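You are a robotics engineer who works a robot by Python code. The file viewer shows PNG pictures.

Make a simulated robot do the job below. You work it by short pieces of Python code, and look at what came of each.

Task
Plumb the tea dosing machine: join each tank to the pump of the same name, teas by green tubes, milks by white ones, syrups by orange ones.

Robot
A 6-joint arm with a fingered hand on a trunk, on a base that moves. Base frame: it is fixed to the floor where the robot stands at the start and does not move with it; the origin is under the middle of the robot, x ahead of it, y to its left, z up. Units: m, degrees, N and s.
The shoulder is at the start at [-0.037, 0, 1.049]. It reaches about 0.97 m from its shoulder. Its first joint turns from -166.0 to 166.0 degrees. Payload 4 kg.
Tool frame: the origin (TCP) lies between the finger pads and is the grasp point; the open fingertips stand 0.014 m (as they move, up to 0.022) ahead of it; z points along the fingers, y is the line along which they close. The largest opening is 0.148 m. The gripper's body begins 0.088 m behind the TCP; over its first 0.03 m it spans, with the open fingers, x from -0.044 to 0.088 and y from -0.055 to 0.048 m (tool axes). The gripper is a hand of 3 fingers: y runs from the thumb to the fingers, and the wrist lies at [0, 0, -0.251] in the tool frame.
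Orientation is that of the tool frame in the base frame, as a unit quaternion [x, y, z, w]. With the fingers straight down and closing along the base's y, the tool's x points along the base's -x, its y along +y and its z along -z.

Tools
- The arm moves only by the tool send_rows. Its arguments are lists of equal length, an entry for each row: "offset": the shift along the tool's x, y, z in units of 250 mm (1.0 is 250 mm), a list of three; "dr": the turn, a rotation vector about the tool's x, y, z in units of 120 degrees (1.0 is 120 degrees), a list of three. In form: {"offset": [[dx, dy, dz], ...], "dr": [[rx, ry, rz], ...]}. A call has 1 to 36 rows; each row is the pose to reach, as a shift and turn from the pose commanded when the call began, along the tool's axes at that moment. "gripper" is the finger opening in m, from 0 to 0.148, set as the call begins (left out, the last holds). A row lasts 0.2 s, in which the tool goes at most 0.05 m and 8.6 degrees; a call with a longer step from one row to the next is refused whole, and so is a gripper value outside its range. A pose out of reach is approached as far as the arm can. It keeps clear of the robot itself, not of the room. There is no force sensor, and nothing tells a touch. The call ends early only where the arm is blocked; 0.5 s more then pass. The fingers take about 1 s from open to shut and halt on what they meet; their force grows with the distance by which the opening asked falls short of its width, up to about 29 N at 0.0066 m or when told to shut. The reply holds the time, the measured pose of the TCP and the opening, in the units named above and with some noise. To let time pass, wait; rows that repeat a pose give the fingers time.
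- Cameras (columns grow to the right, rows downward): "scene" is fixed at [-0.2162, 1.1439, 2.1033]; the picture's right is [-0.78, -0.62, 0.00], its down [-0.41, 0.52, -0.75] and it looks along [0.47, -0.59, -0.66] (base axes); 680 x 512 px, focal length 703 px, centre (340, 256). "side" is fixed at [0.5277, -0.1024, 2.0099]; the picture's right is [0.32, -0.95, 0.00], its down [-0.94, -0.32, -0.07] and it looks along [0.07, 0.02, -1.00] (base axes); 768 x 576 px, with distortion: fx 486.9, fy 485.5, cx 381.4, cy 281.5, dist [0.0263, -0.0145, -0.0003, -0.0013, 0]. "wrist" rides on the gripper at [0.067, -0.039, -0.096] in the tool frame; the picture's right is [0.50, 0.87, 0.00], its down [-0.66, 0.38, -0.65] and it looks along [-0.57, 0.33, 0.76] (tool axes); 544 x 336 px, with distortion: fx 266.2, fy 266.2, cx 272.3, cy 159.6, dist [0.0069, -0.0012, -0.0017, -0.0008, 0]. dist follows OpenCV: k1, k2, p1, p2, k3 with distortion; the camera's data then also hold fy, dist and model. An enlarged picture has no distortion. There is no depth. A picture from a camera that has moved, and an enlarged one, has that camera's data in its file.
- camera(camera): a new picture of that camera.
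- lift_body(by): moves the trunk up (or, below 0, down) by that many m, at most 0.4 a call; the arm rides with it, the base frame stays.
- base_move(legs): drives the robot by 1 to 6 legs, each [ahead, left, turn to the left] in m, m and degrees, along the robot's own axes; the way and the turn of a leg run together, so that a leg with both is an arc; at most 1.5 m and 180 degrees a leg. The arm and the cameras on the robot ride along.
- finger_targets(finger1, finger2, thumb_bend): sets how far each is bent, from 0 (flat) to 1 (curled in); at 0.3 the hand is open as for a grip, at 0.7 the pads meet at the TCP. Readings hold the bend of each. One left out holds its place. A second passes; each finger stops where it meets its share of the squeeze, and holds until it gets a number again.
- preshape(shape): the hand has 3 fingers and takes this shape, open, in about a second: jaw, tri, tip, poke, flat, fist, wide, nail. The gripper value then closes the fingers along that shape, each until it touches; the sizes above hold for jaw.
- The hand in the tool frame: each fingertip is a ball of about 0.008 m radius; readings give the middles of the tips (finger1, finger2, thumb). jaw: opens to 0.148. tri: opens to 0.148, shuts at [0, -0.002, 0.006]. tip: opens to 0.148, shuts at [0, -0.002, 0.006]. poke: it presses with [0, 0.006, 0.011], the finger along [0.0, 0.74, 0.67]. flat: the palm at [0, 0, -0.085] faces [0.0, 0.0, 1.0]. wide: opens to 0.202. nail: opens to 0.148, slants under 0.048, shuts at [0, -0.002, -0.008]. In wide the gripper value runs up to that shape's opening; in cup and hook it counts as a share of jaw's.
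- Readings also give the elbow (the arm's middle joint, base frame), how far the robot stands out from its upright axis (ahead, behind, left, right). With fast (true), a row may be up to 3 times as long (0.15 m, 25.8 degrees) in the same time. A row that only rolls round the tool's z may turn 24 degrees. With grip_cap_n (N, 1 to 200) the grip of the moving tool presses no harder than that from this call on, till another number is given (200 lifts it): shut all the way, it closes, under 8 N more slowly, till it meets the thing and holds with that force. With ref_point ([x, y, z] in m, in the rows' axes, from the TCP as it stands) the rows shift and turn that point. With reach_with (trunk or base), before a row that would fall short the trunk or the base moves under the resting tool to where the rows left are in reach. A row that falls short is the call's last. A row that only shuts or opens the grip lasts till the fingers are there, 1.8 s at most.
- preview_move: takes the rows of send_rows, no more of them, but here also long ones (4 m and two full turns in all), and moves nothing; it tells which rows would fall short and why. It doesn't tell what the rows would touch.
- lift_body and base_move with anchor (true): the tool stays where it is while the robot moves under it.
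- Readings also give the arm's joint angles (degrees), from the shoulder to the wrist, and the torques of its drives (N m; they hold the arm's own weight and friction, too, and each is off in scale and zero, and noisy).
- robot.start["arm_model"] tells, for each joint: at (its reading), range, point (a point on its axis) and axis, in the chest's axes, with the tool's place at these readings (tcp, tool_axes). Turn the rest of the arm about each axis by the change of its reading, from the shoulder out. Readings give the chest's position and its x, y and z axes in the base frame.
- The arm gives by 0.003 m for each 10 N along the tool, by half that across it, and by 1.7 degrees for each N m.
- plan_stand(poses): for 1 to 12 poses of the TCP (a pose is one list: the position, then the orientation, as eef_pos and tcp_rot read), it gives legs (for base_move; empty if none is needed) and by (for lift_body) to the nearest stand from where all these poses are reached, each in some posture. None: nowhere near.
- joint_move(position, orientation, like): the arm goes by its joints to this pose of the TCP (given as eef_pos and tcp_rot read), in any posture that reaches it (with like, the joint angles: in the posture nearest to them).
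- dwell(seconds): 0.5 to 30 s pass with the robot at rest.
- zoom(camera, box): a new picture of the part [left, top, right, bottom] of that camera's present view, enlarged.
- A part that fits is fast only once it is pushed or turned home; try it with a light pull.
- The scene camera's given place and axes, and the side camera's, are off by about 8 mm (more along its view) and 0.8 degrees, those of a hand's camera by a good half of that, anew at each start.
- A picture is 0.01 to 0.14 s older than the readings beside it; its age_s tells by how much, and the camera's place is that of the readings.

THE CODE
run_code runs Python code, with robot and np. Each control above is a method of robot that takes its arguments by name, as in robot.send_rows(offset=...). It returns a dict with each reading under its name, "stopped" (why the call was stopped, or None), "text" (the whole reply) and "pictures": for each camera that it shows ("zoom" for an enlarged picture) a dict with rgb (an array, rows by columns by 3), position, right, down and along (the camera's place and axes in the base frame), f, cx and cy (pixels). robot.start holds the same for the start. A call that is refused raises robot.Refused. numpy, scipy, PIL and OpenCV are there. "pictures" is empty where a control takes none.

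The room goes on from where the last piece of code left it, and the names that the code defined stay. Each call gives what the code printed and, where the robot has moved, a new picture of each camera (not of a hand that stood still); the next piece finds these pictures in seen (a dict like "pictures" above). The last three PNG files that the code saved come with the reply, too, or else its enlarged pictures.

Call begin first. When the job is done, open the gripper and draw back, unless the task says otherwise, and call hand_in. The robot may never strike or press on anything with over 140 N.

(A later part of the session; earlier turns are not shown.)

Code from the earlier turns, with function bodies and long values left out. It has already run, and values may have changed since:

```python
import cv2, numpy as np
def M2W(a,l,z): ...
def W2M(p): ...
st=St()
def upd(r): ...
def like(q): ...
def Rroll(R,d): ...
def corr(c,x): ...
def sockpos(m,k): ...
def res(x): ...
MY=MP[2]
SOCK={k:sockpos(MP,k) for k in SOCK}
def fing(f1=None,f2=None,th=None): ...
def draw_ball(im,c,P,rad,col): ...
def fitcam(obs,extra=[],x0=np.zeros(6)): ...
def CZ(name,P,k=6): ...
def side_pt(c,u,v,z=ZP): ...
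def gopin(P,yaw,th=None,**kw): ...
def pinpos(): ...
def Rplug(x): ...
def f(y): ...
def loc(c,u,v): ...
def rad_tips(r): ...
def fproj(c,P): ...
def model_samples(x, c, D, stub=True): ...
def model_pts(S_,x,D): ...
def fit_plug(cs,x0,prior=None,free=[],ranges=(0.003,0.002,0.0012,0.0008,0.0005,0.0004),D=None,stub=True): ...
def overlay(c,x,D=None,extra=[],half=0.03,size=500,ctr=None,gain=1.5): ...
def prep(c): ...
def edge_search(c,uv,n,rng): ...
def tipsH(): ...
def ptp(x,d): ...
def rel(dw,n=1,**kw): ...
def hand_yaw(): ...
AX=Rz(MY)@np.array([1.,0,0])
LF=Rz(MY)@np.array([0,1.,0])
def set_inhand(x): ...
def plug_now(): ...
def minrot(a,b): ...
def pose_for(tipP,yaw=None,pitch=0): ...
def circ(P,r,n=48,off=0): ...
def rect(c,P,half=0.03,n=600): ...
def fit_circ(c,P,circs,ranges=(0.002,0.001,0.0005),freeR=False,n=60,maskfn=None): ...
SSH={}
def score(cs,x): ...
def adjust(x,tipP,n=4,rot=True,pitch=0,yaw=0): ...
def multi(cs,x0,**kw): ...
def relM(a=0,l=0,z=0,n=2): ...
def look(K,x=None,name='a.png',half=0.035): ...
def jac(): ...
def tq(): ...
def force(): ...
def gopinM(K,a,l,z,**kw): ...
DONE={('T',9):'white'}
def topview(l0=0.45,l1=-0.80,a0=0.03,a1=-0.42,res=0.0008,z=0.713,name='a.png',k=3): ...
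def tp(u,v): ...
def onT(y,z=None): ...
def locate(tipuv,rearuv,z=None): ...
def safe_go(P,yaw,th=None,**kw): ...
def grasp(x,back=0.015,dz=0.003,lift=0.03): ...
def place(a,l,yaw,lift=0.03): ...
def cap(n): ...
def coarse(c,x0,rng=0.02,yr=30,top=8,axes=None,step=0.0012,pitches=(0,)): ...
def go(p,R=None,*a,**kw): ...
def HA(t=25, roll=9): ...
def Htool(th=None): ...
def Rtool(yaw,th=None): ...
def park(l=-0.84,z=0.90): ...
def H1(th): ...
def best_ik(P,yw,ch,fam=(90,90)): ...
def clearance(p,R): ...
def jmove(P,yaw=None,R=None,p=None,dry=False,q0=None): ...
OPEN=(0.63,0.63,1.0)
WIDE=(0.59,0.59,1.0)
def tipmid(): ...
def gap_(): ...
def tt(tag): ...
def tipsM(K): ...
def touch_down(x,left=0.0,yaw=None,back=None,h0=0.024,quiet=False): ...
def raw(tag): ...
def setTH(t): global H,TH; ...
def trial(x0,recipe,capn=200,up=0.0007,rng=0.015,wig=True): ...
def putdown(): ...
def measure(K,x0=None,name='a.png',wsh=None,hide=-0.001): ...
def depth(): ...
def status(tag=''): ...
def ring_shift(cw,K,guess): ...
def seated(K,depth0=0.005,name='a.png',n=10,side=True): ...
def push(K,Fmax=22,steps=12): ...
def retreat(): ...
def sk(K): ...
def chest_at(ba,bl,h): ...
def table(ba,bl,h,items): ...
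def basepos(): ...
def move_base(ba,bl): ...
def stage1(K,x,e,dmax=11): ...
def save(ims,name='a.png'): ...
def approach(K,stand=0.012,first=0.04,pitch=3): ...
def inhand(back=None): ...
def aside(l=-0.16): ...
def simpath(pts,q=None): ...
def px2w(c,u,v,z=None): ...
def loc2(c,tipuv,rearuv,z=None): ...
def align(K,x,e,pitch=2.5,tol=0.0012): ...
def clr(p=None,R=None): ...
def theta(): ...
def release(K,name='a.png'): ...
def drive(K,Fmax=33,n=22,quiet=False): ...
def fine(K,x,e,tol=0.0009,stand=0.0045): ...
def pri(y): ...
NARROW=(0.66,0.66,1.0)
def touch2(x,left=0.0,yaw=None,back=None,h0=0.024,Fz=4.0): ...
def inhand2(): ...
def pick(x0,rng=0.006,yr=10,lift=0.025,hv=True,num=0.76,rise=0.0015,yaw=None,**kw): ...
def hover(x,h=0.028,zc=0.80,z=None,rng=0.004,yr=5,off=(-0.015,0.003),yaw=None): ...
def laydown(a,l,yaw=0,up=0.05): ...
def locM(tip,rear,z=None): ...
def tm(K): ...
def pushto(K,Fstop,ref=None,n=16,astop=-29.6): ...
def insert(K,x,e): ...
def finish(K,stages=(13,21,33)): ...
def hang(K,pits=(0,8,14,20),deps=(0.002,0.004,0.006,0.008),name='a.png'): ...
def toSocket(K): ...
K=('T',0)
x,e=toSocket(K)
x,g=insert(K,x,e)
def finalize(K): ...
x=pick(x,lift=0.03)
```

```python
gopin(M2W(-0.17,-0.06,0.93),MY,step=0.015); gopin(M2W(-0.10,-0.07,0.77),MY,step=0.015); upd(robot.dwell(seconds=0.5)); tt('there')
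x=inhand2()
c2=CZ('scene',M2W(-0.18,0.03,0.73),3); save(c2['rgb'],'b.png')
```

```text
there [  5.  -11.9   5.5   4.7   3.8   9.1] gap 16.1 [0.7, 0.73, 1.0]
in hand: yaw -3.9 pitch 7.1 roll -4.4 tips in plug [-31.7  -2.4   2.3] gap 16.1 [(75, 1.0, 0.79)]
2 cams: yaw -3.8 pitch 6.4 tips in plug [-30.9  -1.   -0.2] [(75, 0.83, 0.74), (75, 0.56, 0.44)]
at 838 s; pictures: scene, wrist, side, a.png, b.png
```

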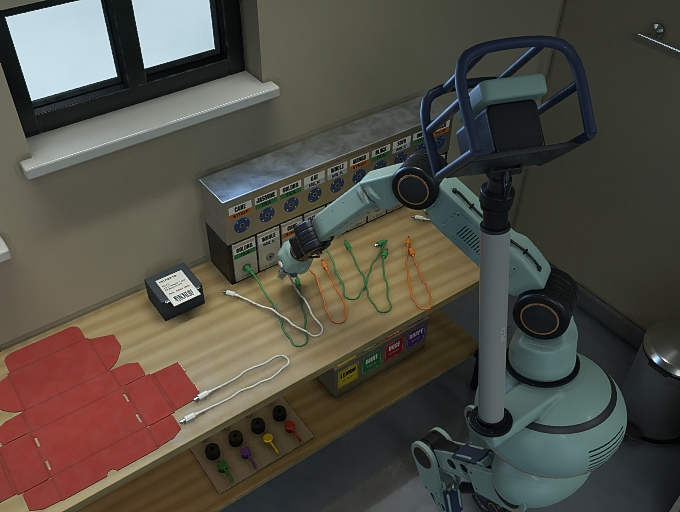

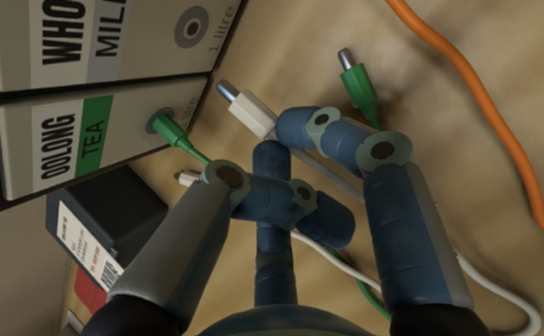

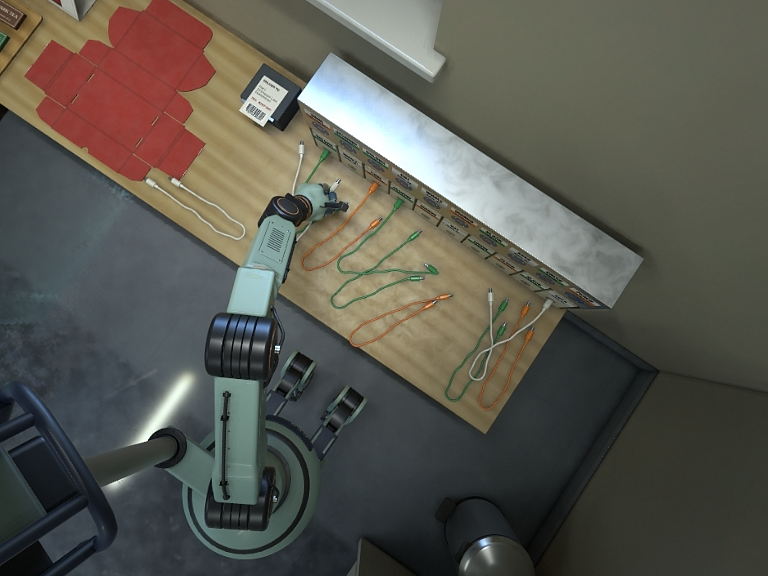

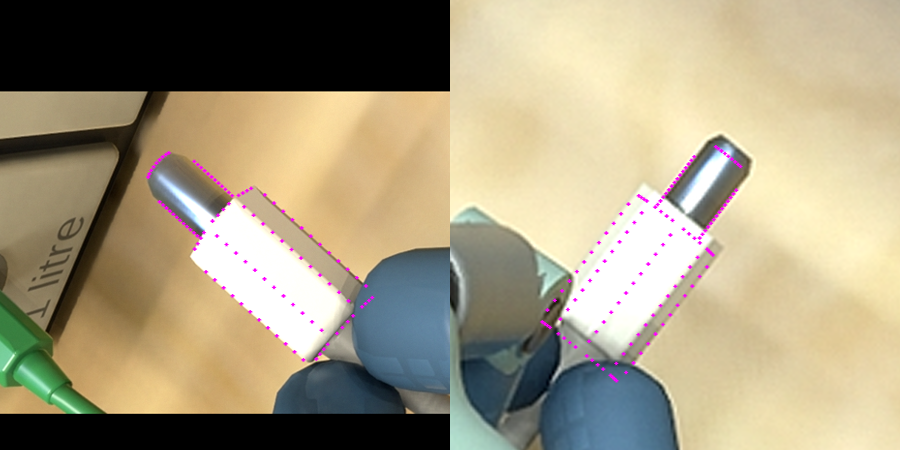

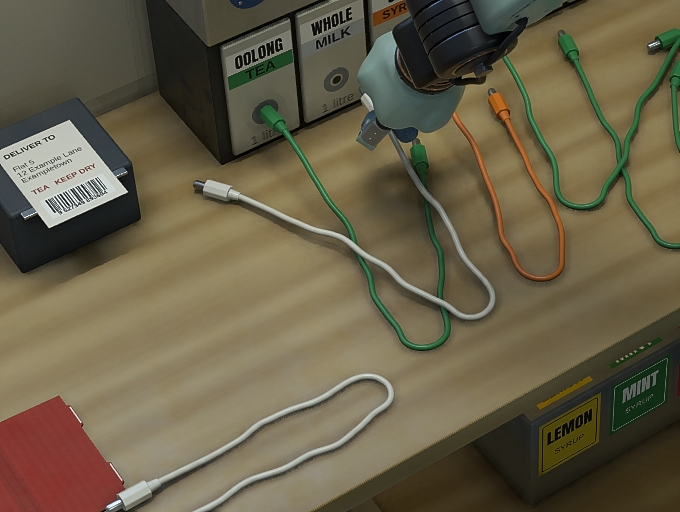

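```python
gopin(M2W(-0.10,-0.03,0.86),MY,step=0.015); gopin(M2W(-0.095,0.03,0.87),MY,step=0.015); gopin(M2W(-0.095,0.02,0.79),MY,step=0.012); gopin(M2W(-0.09,-0.07,0.765),MY,step=0.012)
x=inhand(); K=('T',1)
def toSocket(K,pm=3):
    x0=plug_now(); hp=x0[4]-(57-theta()) # pitch of the plug with the hand at its normal slope
    x,e=approach(K,pitch=float(np.clip(hp,-pm,pm)))
    if st.qm[0][2]<0.42: st.ok=False; print('POOR'); return x,e
    adjust(x,SOCK[K]-0.0055*AX,rot=(abs(x[3]-MY)>2.5 or abs(x[4])>pm+1),pitch=np.clip(x[4],-pm,pm),yaw=np.clip(x[3]-MY,-1.5,1.5)); x,e=measure(K)
    x,e=fine(K,x,e,stand=0.005); print(st.q,theta(),round(hand_yaw()-MY,1),st.ok); return x,e
if st.ok: x,e=toSocket(K)
```

```text
in hand: yaw -6.0 pitch 4.7 roll -7.1 tips in plug [-33.5  -1.1   3.1] gap 16.2 [(75, 1.0, 0.8)]
at socket [  4.8 -11.8   4.8   4.7   3.8   9.1] gap 16.2 [0.7, 0.73, 1.0]
[-25.   46.   81.1 132.1 -18.5  59.7]
tip-socket mm [-11.93  -1.25  -1.45] yaw -2.1 pitch 3.9 roll -7.8 [(75, 0.99, 0.79), (46, 0.59, 0.62)] hole True 0.88 wsh [ 1.4 -0.5  0.5] wrist only [-11.9  -1.3  -1.4] [-2.2  4. ] 0.79
tip-socket mm [-5.62 -0.07 -0.03] yaw -1.8 pitch 3.2 roll -8.2 [(75, 1.0, 0.78), (38, 0.74, 0.52)] hole True 0.97 wsh [ 0.9 -0.2  0.3] wrist only [-5.3  0.2 -0.5] [-2.2  3.9] 0.8
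[-24.9  46.6  79.4 134.6 -19.2  57. ] 58.8 6.1 True
at 852 s; pictures: scene, wrist, side, a.png
```

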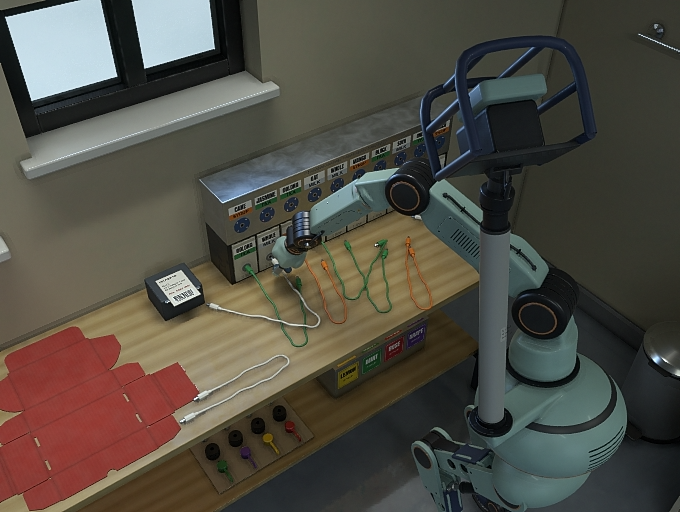

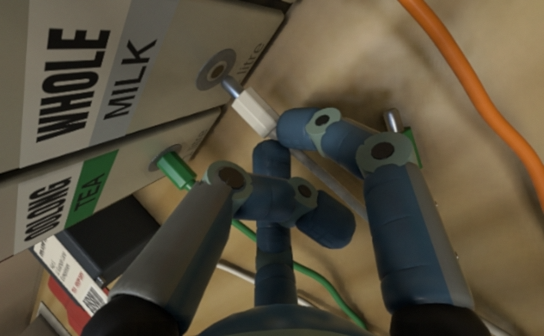

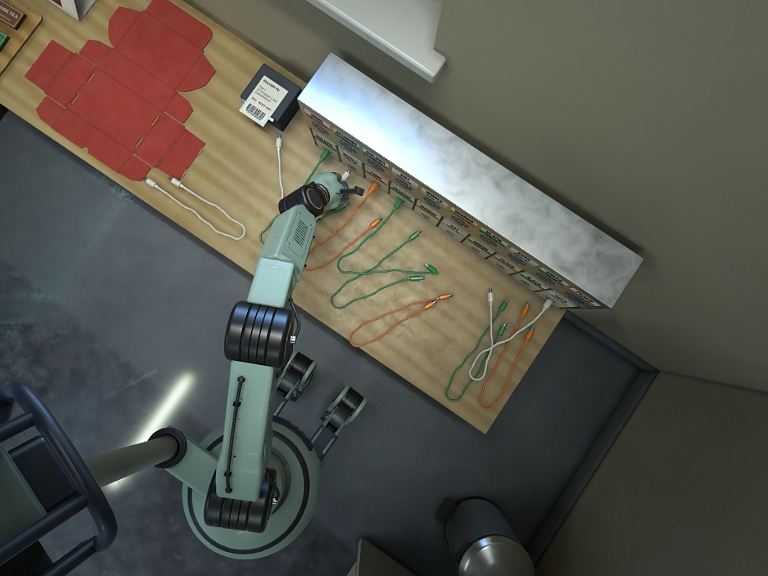

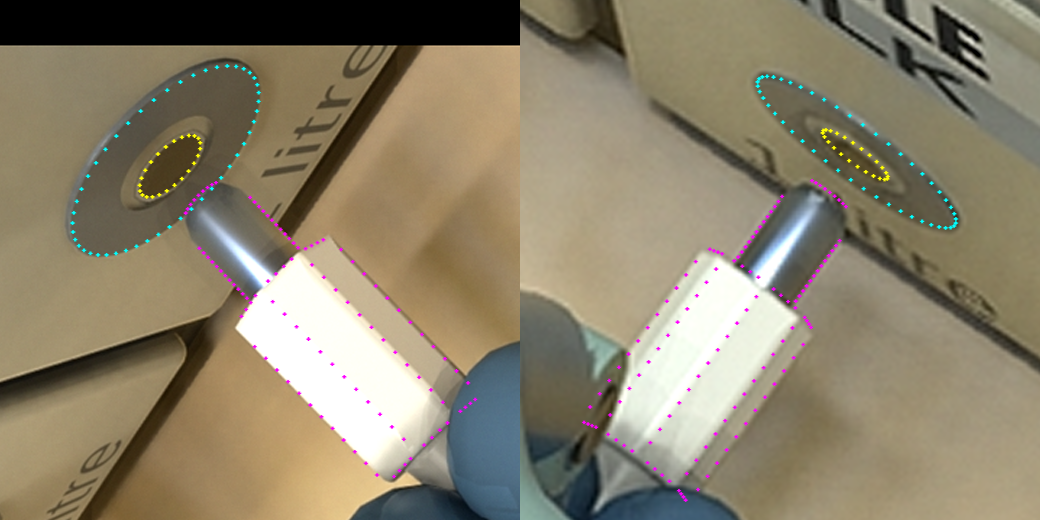

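```python
def insert(K,x,e):
    xx=x.copy(); xx[:3]-=st.wsh; set_inhand(xx); st.t0=tq()
    o=Rplug([0,0,0,x[3],x[4],0]).T@(tipmid()-xx[:3])*1000; print('tips in plug',o.round(1))
    relM(max(0,-e[0]*1000-2.0),-e[1]*800,-e[2]*800)
    pushto(K,4.0,astop=o[0]-9.3); return finish(K,stages=(7.5,13,20,27,33))
x,g=insert(K,x,e); print(g,st.ok)
```

```text
tips in plug [-33.4  -1.9   5.4]
a-46.5 l-1.1 z2.1 g16.2 F[0.4 0.1 0.1] | a-44.8 l0.2 z1.6 g16.2 F[-0.3  0.   0.3] | a-43.8 l0.2 z2.4 g16.2 F[ 2.1 -0.3  0.6] | a-39.9 l-1.0 z2.7 g16.3 F[ 4.2 -0.4  0.5] there
hang gap 8.5 [-2.2  6.4 -8.9] [(42, 0.9)] cone [-38.3   1.8  -4.6] tips [-39.6  -1.6   2.4] ring 0.8
a-38.4 l-2.2 z5.6 g16.1 F[ 3.6 -0.3  0.9] | a-36.9 l-2.1 z3.2 g15.9 F[ 6.  -0.4  0.8] | a-38.2 l-1.8 z4.3 g15.8 F[ 7.3 -0.9  1.1] | a-36.2 l-1.1 z2.6 g15.7 F[10.7 -1.3 -0.1] force
hang gap 5.0 [  0.6   3.1 -11.1] [(42, 0.98)] cone [-35.    0.1  -1.8] tips [-36.3  -0.7   2.8] ring 0.78
a-35.2 l-2.1 z4.0 g16.3 F[11.5 -1.5  0.6] | a-32.5 l-1.0 z6.5 g16.9 F[ 9.6 -0.8  0.8] | a-29.9 l0.0 z5.0 g16.9 F[13.6 -0.8 -0.6] force
hang gap -0.2 [-0.5  2.4 23.7] [(41, 0.95)] cone [-29.8   0.9  -1.2] tips [-29.4   0.2   5.4] ring 0.6
hang gap -0.1 [-0.1  1.9 24.3] [(41, 0.95)] cone [-29.9   0.7  -0.8] tips [-29.4   0.2   5.4] ring 0.6
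-0.09289674249658882 True
at 862 s; pictures: scene, wrist, side, a.png
```

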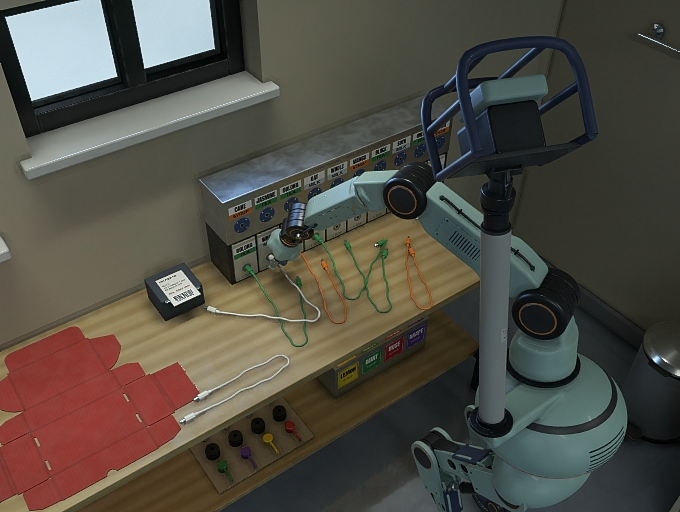

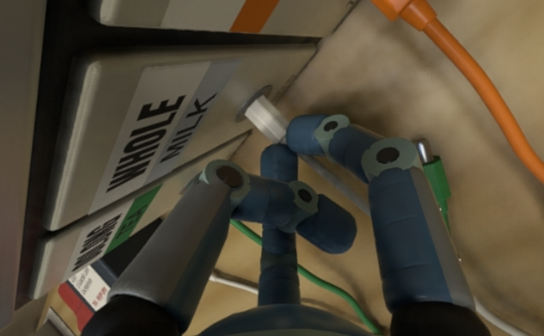

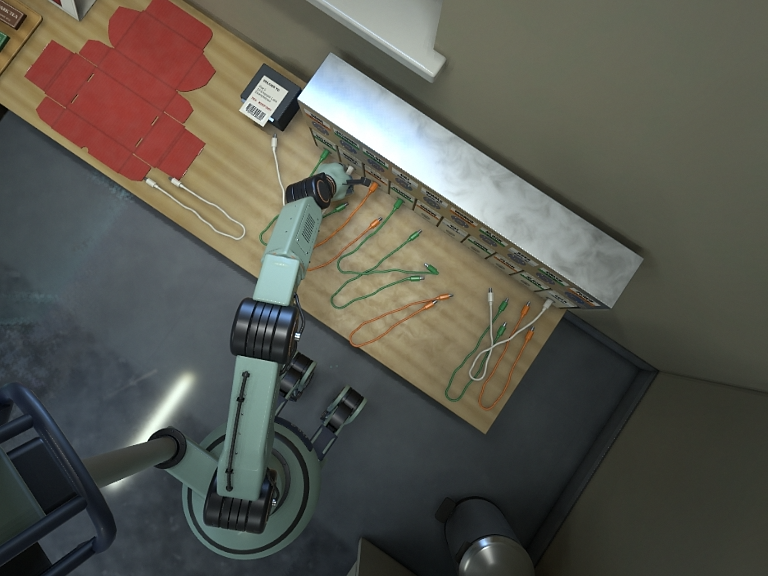

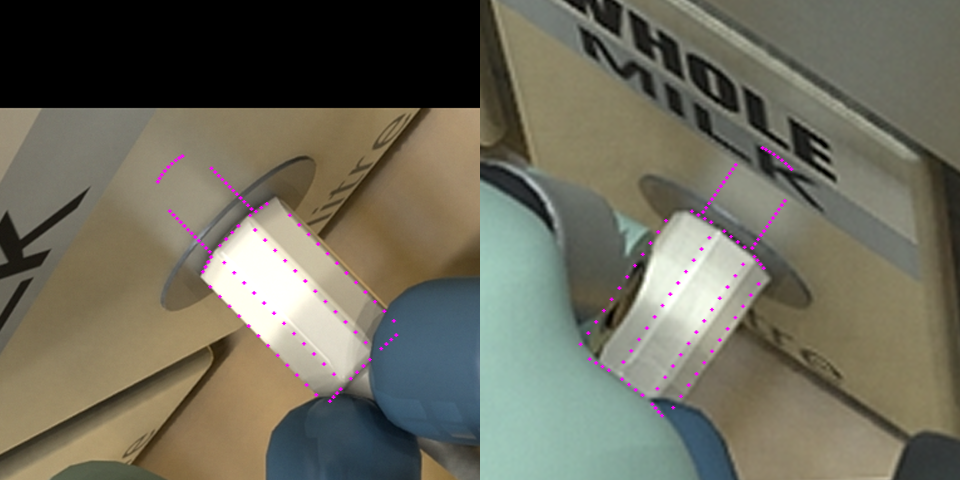

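```python
finalize(K)
gopin(M2W(-0.16,-0.08,0.90),MY); gopin(M2W(-0.22,-0.30,0.93),MY-35); topview(0.35,-0.30,0.03,-0.42,res=0.0006,name='b.png');
```

```text
pressed tips [-32.3  -7.9   3.7 -31.1   7.4   7.9] gap 16.0 F [15.9 -1.7 -1.2]
pull tips [-36.1  -5.8   6.7 -31.8  -2.2  19.1] gap 13.5 F [-0.5  1.2 -0.3]
('T', 1) gap mm 0.8 yaw -0.3 pitch 0.0 roll 0.0 [(36, 0.92), (36, 1.0)] ring 0.62 [2. 0. 1.]
at 872 s; pictures: scene, wrist, side, a.png, b.png
```

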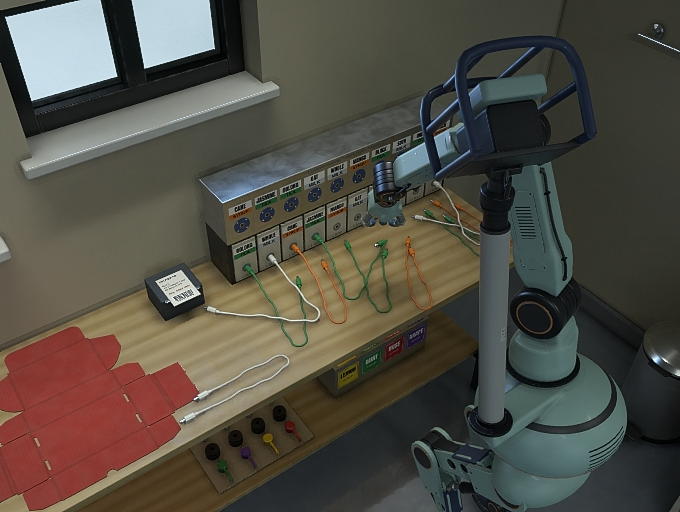

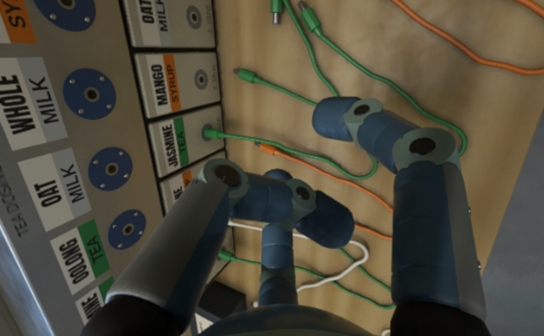

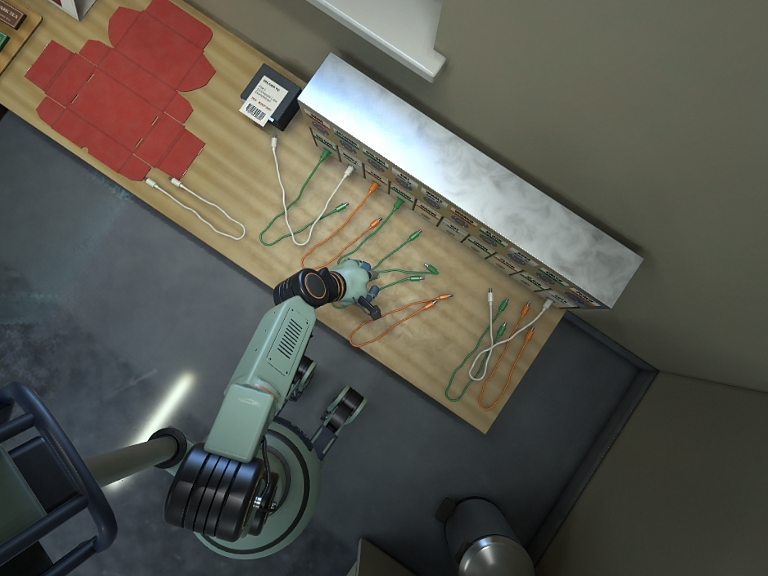

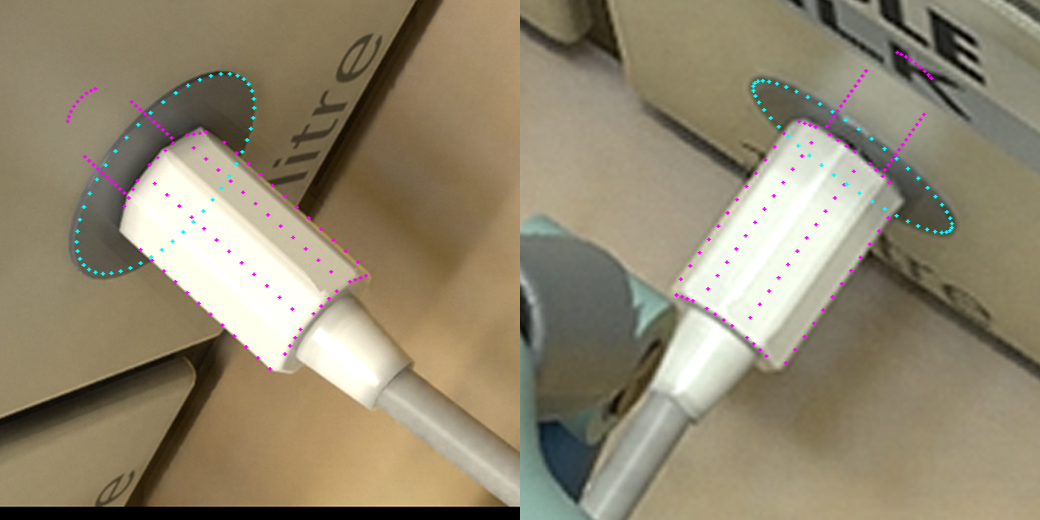

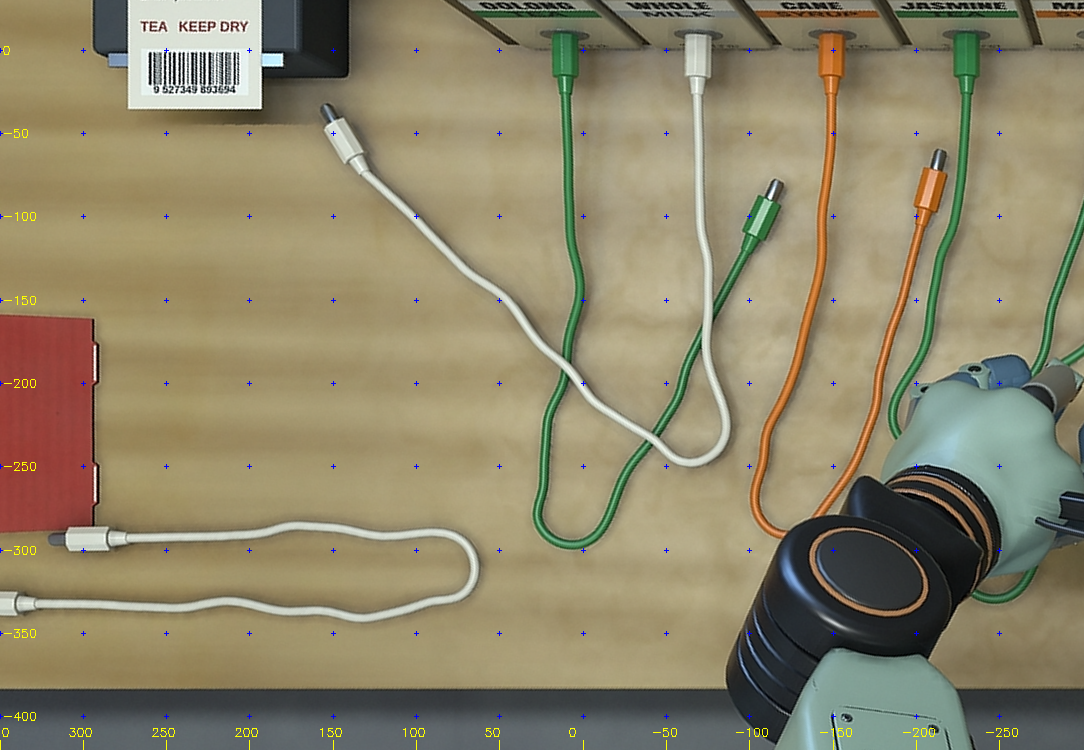

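```python
def strip(Ks,res=0.00015,n=3,name='a.png',a0=0.008,a1=-0.042):
    out=[]
    for K_ in Ks:
        ls=np.arange(0.016,-0.016,-res); as_=np.arange(a0,a1,-res)
        G=SOCK[K_]+ls[None,:,None]*LF+as_[:,None,None]*AX; acc=0
        for i in range(n):
            c=CZ('side',SOCK[K_]-0.015*AX,6); c['position']=c['position']+SSH[K_]
            uv=fproj(c,G.reshape(-1,3)).reshape(*G.shape[:2],2).astype(np.float32)-0.5
            acc=acc+cv2.remap(c['rgb'],uv[...,0],uv[...,1],cv2.INTER_CUBIC).astype(float)
        im=(acc/n).astype(np.uint8)
        for a in (0,-0.024,-0.034):
            v=int(round((a0-a)/res)); im[v,::4]=(255,0,255)
        cv2.putText(im,'%s%d'%K_,(3,14),0,0.5,(255,255,0),1); out.append(im)
    save(out,name); return out
strip([('T',0),('T',1),('T',2),('T',3),('T',9)])
items=[sk(('P',0)),sk(('P',1)),sk(('P',2)),('G1',(-0.118,-0.102,0.715),-24),('O1',(-0.10,-0.205,0.715),-13)]
for bl,h in ((-0.34,1.03),(-0.34,1.10),(-0.42,1.03),(-0.42,1.10),(-0.42,1.15)): table(-0.69,bl,h,items)
```

```text
-- base -0.69 -0.34 1.03
('P', 0) [array([-32.,  44.,  58., 147., -43.,  50.])]
('P', 1) [array([-26.,  37.,  71., 148., -35.,  46.])]
('P', 2) [array([-19.,  32.,  80., 152., -29.,  39.])]
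G1 [array([-30.,  48.,  87., 111., -34., 112.])]
O1 [array([-18.,  43.,  98.,  89., -19., 116.])]
-- base -0.69 -0.34 1.1
('P', 0) [array([-32.,  50.,  64., 143., -35.,  57.])]
('P', 1) [array([-26.,  43.,  76., 142., -27.,  55.])]
('P', 2) [array([-19.,  39.,  84., 143., -21.,  49.])]
G1 [array([-30.,  58.,  85., 103., -31., 122.])]
O1 [array([-18.,  54.,  96.,  70., -20., 136.])]
-- base -0.69 -0.42 1.03
('P', 0) [array([-38.,  57.,  34., 149., -56.,  48.])]
('P', 1) [array([-33.,  44.,  58., 147., -44.,  50.])]
('P', 2) [array([-26.,  37.,  71., 148., -36.,  46.])]
G1 [array([-37.,  54.,  74., 121., -41., 105.])]
O1 [array([-26.,  46.,  90., 103., -25., 107.])]
-- base -0.69 -0.42 1.1
('P', 0) [array([-38.,  60.,  44., 146., -47.,  55.])]
('P', 1) [array([-32.,  50.,  63., 143., -36.,  57.])]
('P', 2) [array([-26.,  44.,  76., 142., -28.,  55.])]
G1 [array([-37.,  64.,  72., 116., -37., 112.])]
O1 [array([-26.,  57.,  88.,  89., -23., 123.])]
-- base -0.69 -0.42 1.15
('P', 0) [array([-38.,  64.,  49., 144., -41.,  60.])]
('P', 1) [array([-32.,  55.,  67., 139., -31.,  63.])]
('P', 2) [array([-26.,  49.,  79., 134., -23.,  64.])]
G1 [array([-37.,  71.,  70., 114., -35., 117.])]
O1 [array([-26.,  65.,  86.,  80., -23., 133.])]
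at 872 s; pictures: a.png
```

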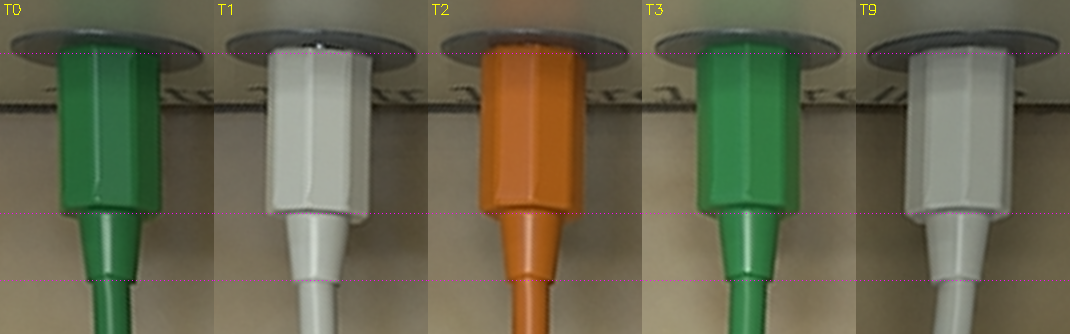

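```python
def repress(K,F1=17,pull=True):
    fing(*OPEN); st.wsh=np.zeros(3) if not hasattr(st,'wshK') or K not in st.wshK else st.wshK[K]
    gopinM(K,-60,0,35); gopinM(K,-42,0,2,step=0.008); upd(robot.dwell(seconds=0.5))
    x,C=hang(K,pits=(0,),deps=(0.011,0.013))
    gopinM(K,C[0]-2.5,C[1],C[2]-0.5,step=0.005); fing(*NARROW); fing(0.76,0.76); st.t0=tq(); tt('regrip')
    ref=tm(K); pushto(K,F1,ref,n=8,astop=-26.5); return hang(K,pits=(0,),deps=(0.011,0.013))
st.wshK={('T',1):st.wsh.copy()}
K=('T',1); gopin(M2W(-0.14,-0.08,0.88),MY)
x,C=repress(K)
```

```text
hang gap 1.0 [-1.5  2.6  9.2] [(40, 0.95)] cone [-30.9   0.4  -0.9] tips [-44.4  -0.8   2.8] ring 0.48
regrip [ 3.7 -8.7  6.4  3.9  8.3  6.3] gap 17.0 [0.71, 0.71, 1.0]
a-30.9 l0.8 z2.5 g17.3 F[ 3.8 -0.1 -1. ] | a-31.2 l-0.2 z2.6 g18.8 F[ 6.4  0.1 -0. ] | a-31.1 l-1.2 z1.1 g18.6 F[10.7  0.6 -2.3] | a-30.0 l-1.2 z1.8 g17.5 F[13.4 -0.2 -2.8] | a-30.0 l-0.7 z1.6 g17.5 F[14.7  0.3 -2.9] | a-30.4 l0.5 z1.4 g18.4 F[18.3  0.8 -3. ] force
hang gap -0.1 [  0.9  -1.1 -14.7] [(32, 0.94)] cone [-29.9   0.    0.9] tips [-29.6   0.4   1.7] ring 0.72
at 886 s; pictures: scene, wrist, side, a.png
```

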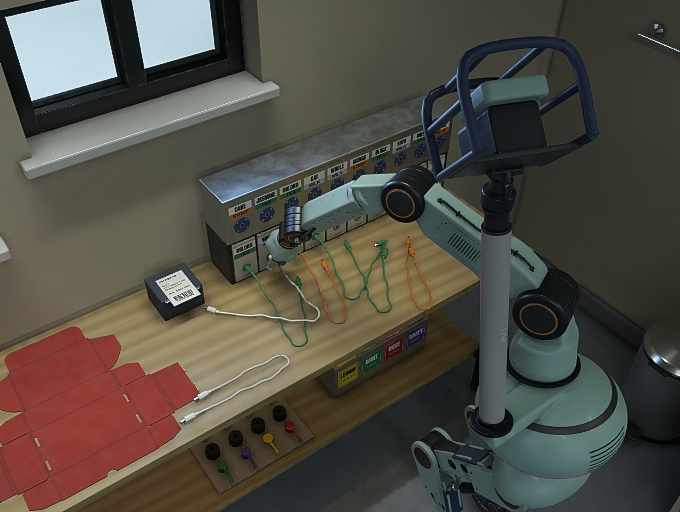

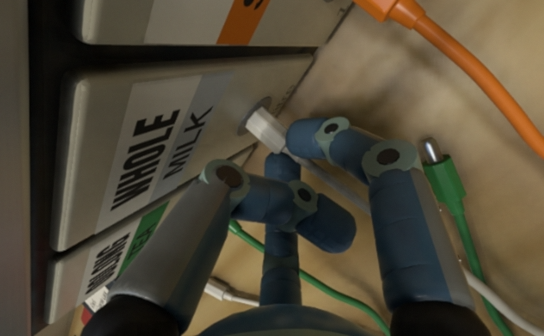

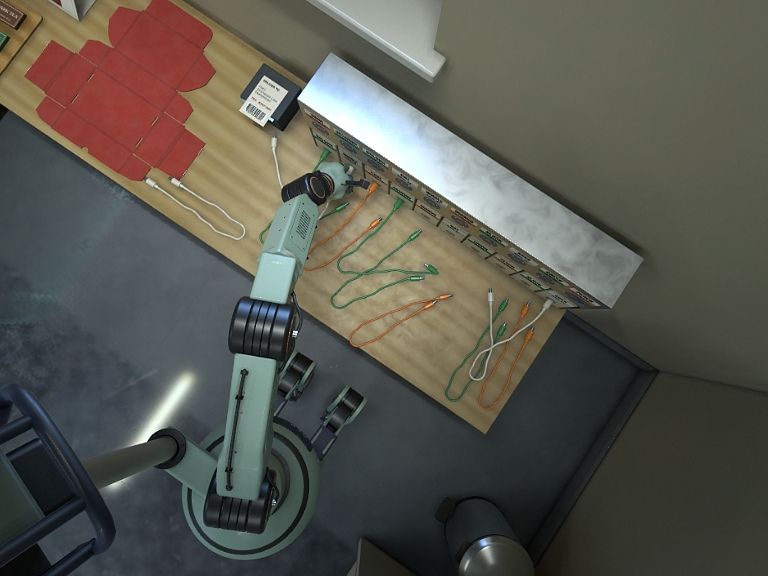

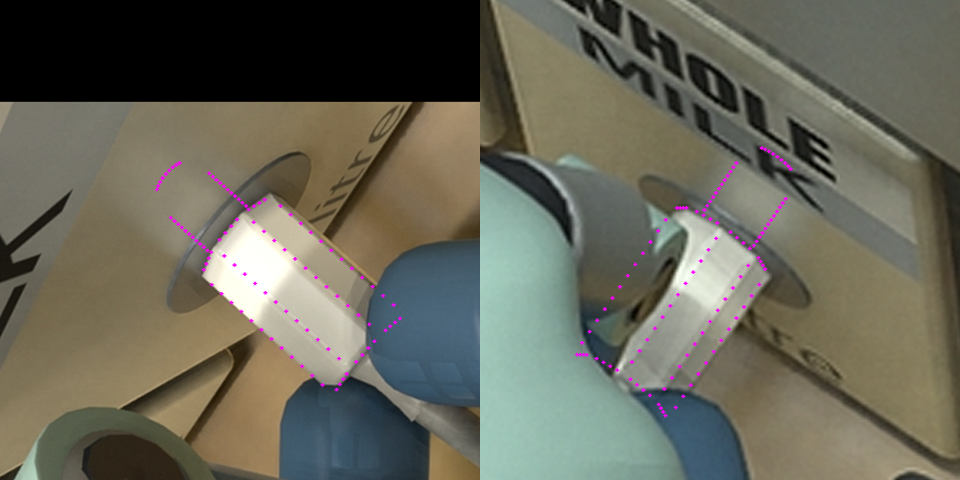

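```python
def release(K,name='a.png'):
    ref=tm(K)
    for i in range(14):
        F=force(); c=np.clip((ref+[0,0,1.0]-tm(K))*0.5,-1,1); relM(-3 if F[0]>3 else -1.5,c[1],c[2],n=1); F=force()
        if F[0]<-2.0 or tm(K)[0]<-35: break
    status('pull'); fing(0.67,0.67,1.0); fing(*WIDE)
    gopinM(K,-50,0,3,step=0.006); upd(robot.dwell(seconds=0.5))
    return seated(K,name=name)
xs,gap=release(K,name=None); DONE[K]=round(gap*1000,1); retreat()
gopin(M2W(-0.14,-0.09,0.88),MY-10)
strip([('T',0),('T',1),('T',2),('T',3),('T',9)]);
```

```text
pull tips [-30.7  -8.6   4.3 -29.7   9.2   4.7] gap 17.8 F [-2.3  1.4  1.4]
('T', 1) gap mm 0.3 yaw -1.4 pitch 0.3 roll -0.1 [(36, 0.86), (36, 1.0)] ring 0.55 [ 0.2 -0.1 -0. ]
at 895 s; pictures: scene, wrist, side, a.png
```

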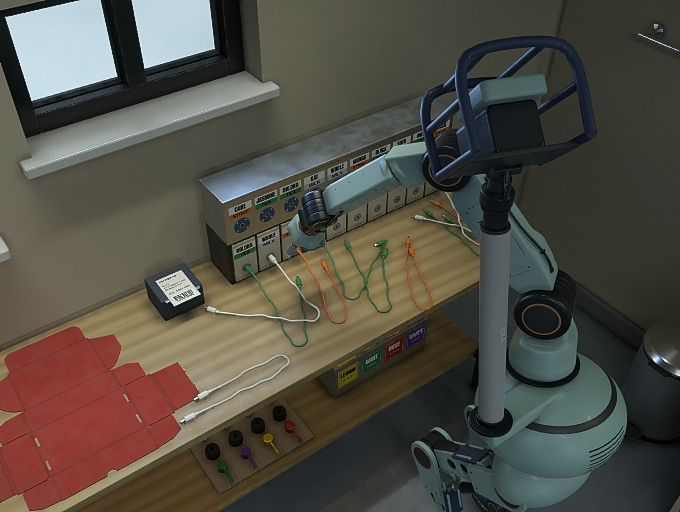

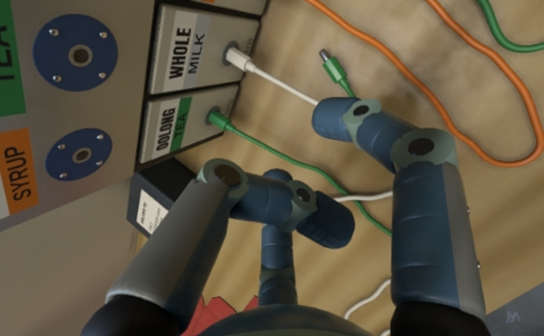

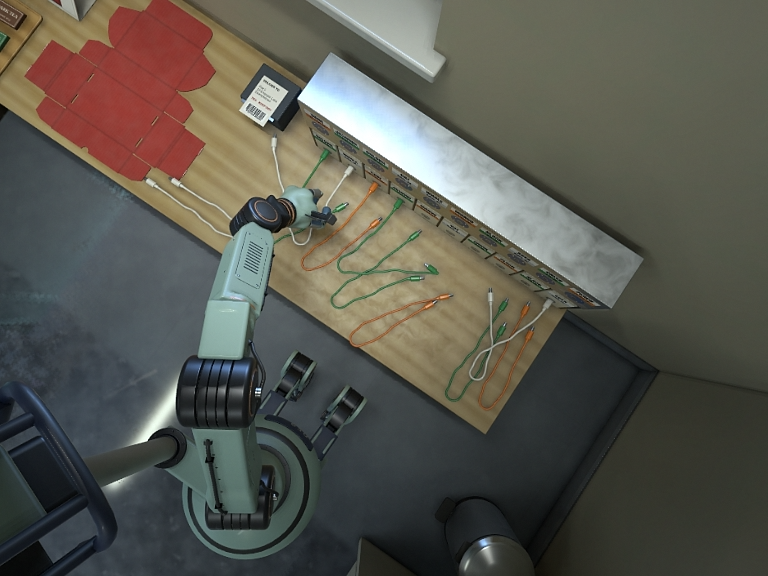

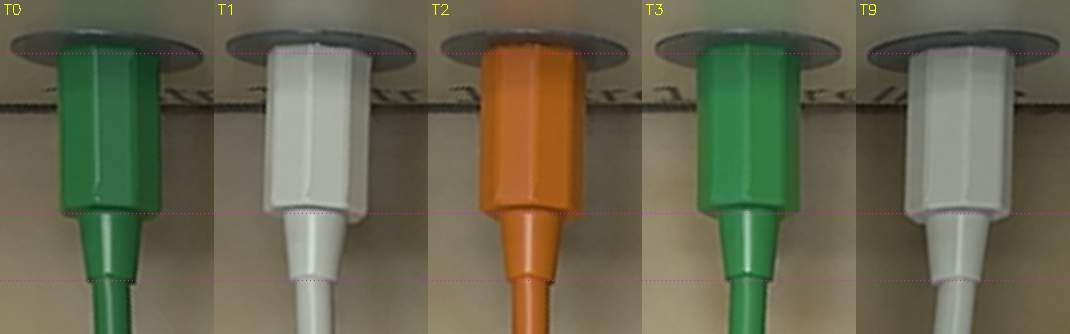

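```python
upd(robot.lift_body(by=0.07)); print(st.ch[0],W2M(pinpos()),st.q)
gopin(M2W(-0.19,-0.08,0.86),MY-15)
x=locM((-78,-116),(-121,-98))
x=pick(x,lift=0.03)
```

```text
[0.0729 0.0458 1.0915] [-0.1403 -0.0901  0.9484] [-32.2  27.3  96.7 126.9 -33.1  82.2]
side [-0.0898 -0.1115  0.713 ] [-25.8  -0.8   9.8] [(83, 0.77, 0.67)]
wrist [-0.0906 -0.1116  0.7134] [-24.9  -0.9  10. ] [(67, 0.87, 0.76)] d [-0.7 -0.3  0.4] q [-31.6  53.7  85.8 109.  -33.9 117.8]
  down 1 [0.7 0.1 3. ] [  0.7 -12.8   0.4   3.3  14.8   4.1] [-1.3 -0.3 -2.8] from [  0.7 -12.8   0.4   1.7  14.2   1.7]
BLOCKED
at 908 s; pictures: scene, wrist, side, a.png
```

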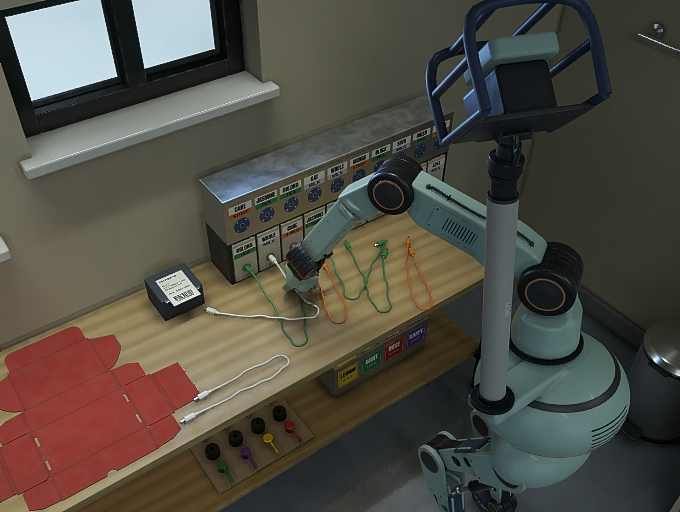

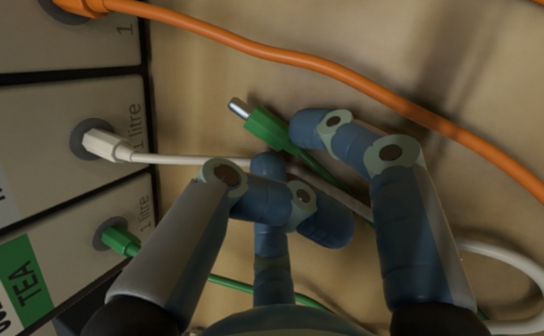

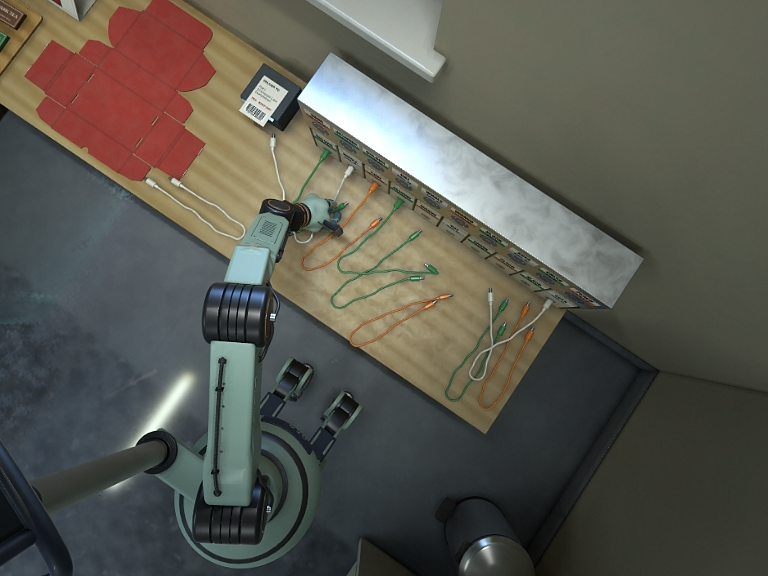

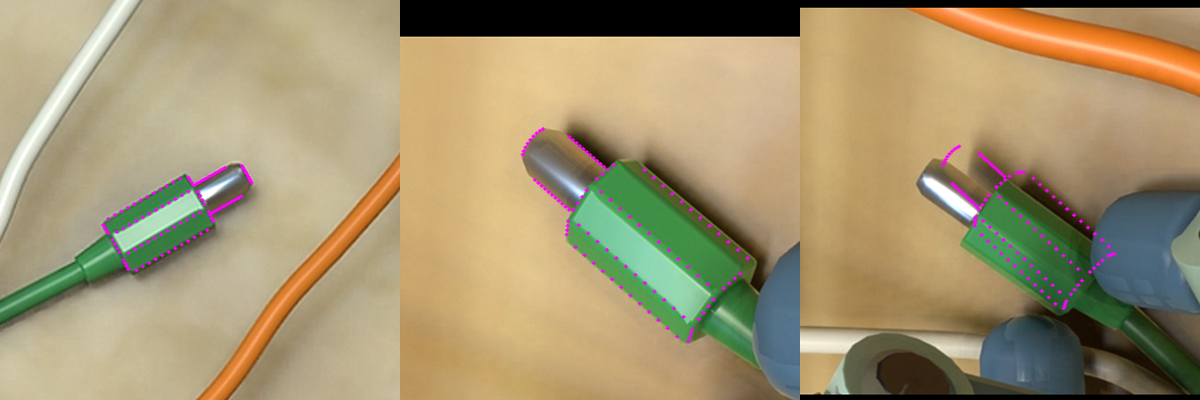

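```python
relM(0,0,1.5); yw=hand_yaw()
gopin(pinpos()-0.015*LF,MY-15,step=0.004); relM(0,2,0); relM(-6,0,18,n=3); fing(*OPEN); upd(robot.dwell(seconds=0.5))
x0=x.copy(); x0[:3]-=0.007*LF
x=hover(x0,rng=0.012,yr=20,off=(-0.010,0),yaw=MY-12); save(st.ims)
```

```text
wrist [-0.0935 -0.1239  0.713 ] [-32.8  -0.9   3.6] [(86, 0.81, 0.74)] d [-0.4 -6.   0.7] q [-28.9  50.5  93.8  90.7 -24.9 122.2]
at 915 s; pictures: scene, wrist, side, a.png
```

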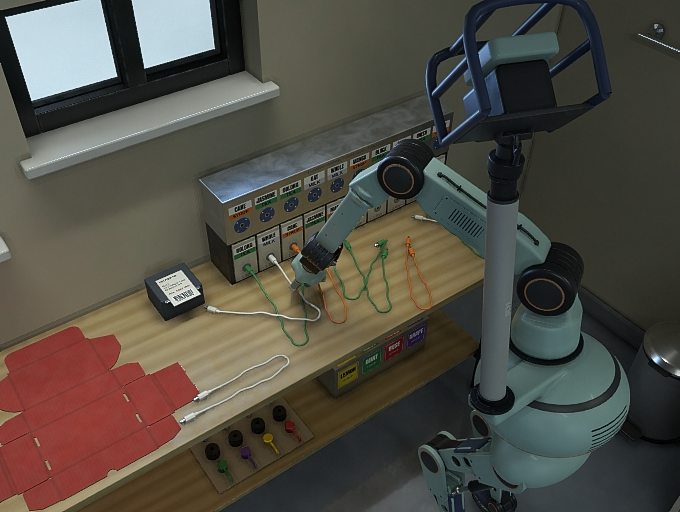

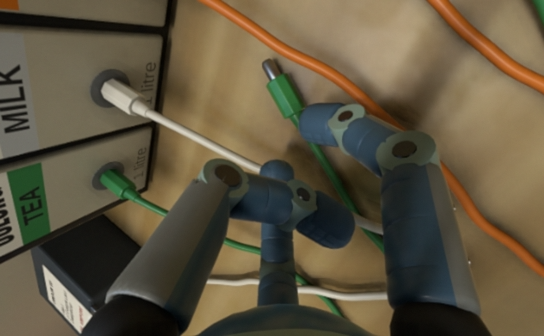

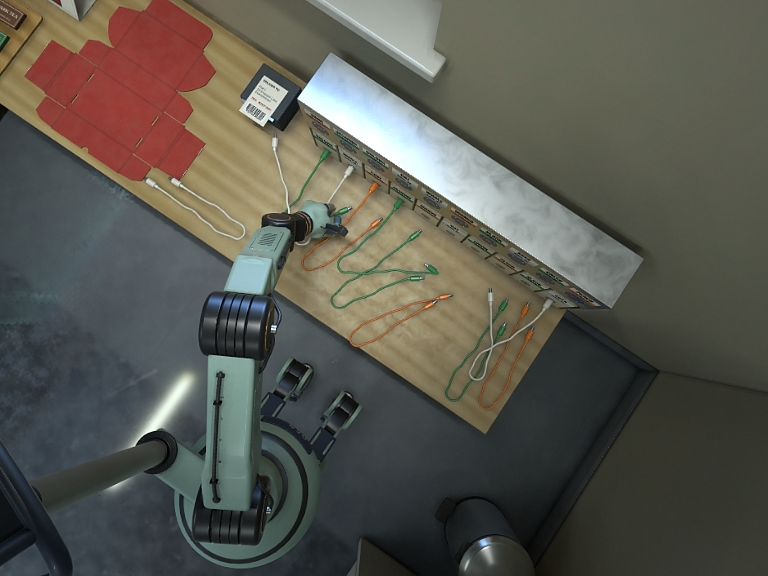

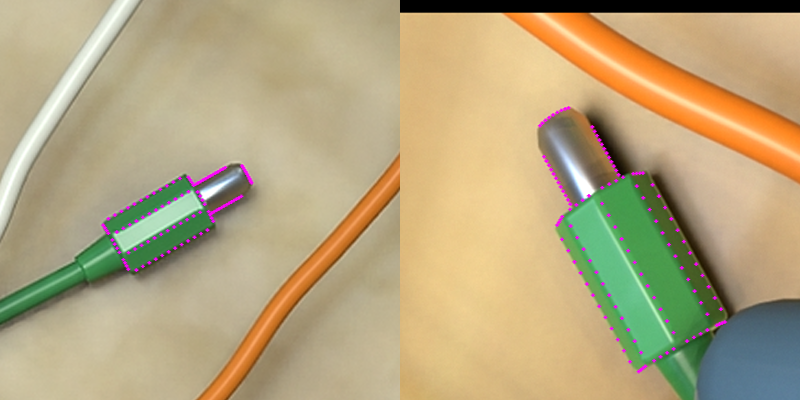

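```python
x=pick(x,hv=False,yaw=MY-21,back=0.031,lift=0.03)
```

```text
down 4 [0.  2.3 0.4] [  1.4 -13.9   0.2   3.   15.    1.7] [-2.4 -1.3 -4.1] from [  0.4 -13.    0.3   1.4  12.6   0.6]
shut [  3.  -12.2   3.5   5.2   4.2   9.4] gap 17.6 [0.68, 0.73, 1.0]
lifted [  3.  -14.    3.7   3.9   2.4   8.9] gap 17.2 [0.68, 0.73, 1.0]
in hand: yaw -13.3 pitch 5.8 roll -7.6 tips in plug [-33.3  -2.1   6. ] gap 17.2 [(75, 0.99, 0.85)]
at 925 s; pictures: scene, wrist, side, a.png
```

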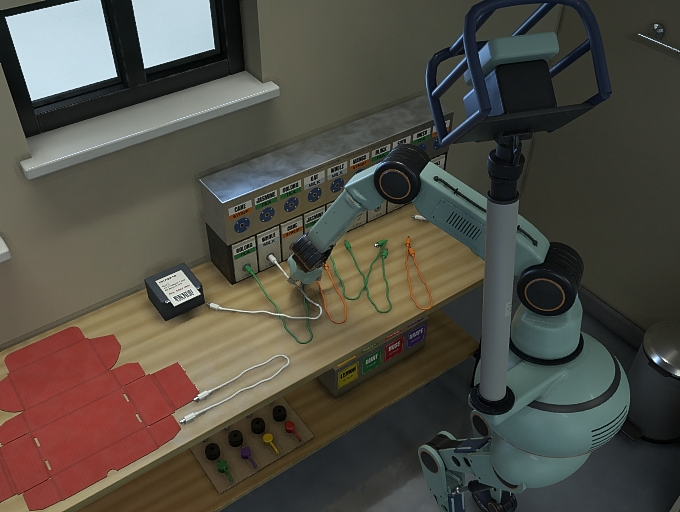

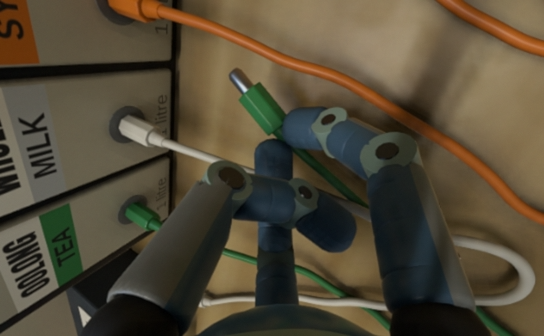

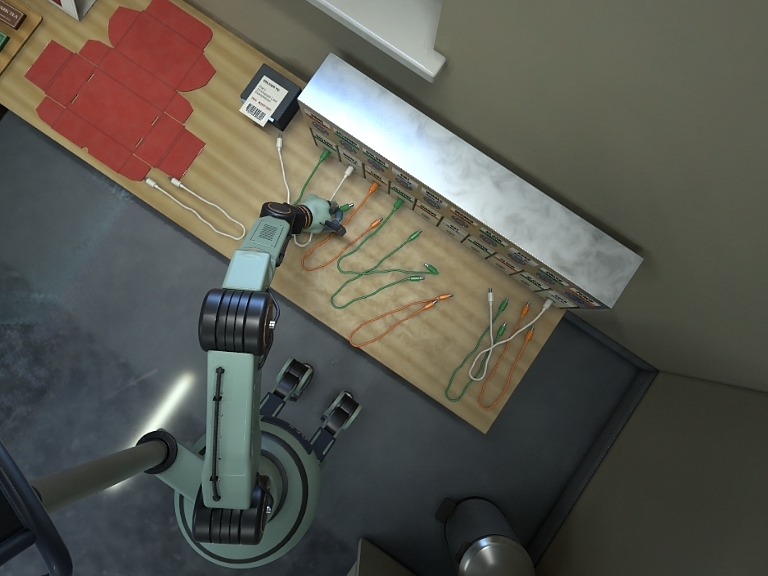

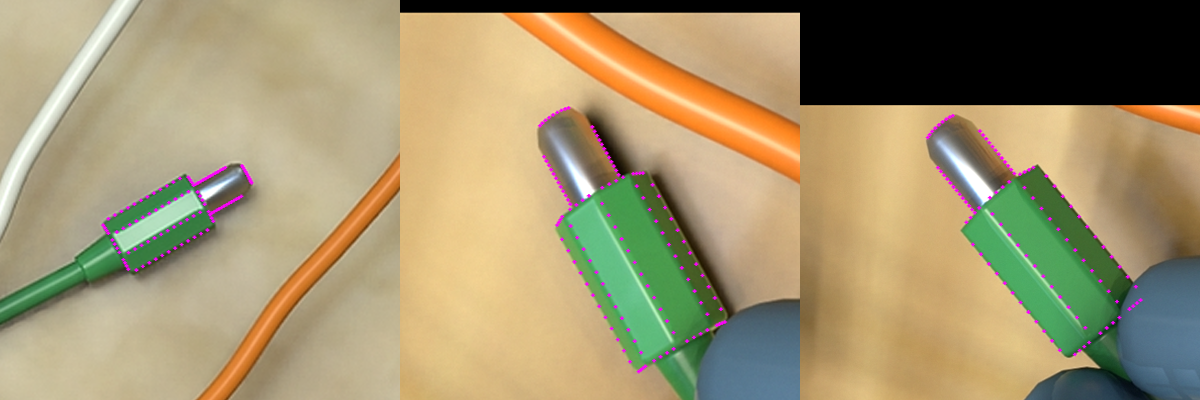

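```python
gopin(M2W(-0.122,-0.110,0.728),MY+5,step=0.01); x=inhand()
x0=putdown(); x0[4:]=0
x=hover(x0,rng=0.008,yr=15,off=(-0.010,0)); save(st.ims)
if st.ok and abs(x[3]-MY)<22: x=pick(x,hv=False,lift=0.03)
```

```text
in hand: yaw -14.2 pitch 5.3 roll -8.2 tips in plug [-32.9  -1.2   5.5] gap 17.2 [(75, 0.96, 0.83)]
wrist [-0.0827 -0.1227  0.7131] [-23.2  -1.    4. ] [(89, 0.99, 0.86)] d [ 2.6 -3.9  0.1] q [-27.1  50.1  94.6  86.  -22.1 123.3]
at 934 s; pictures: scene, wrist, side, a.png
```

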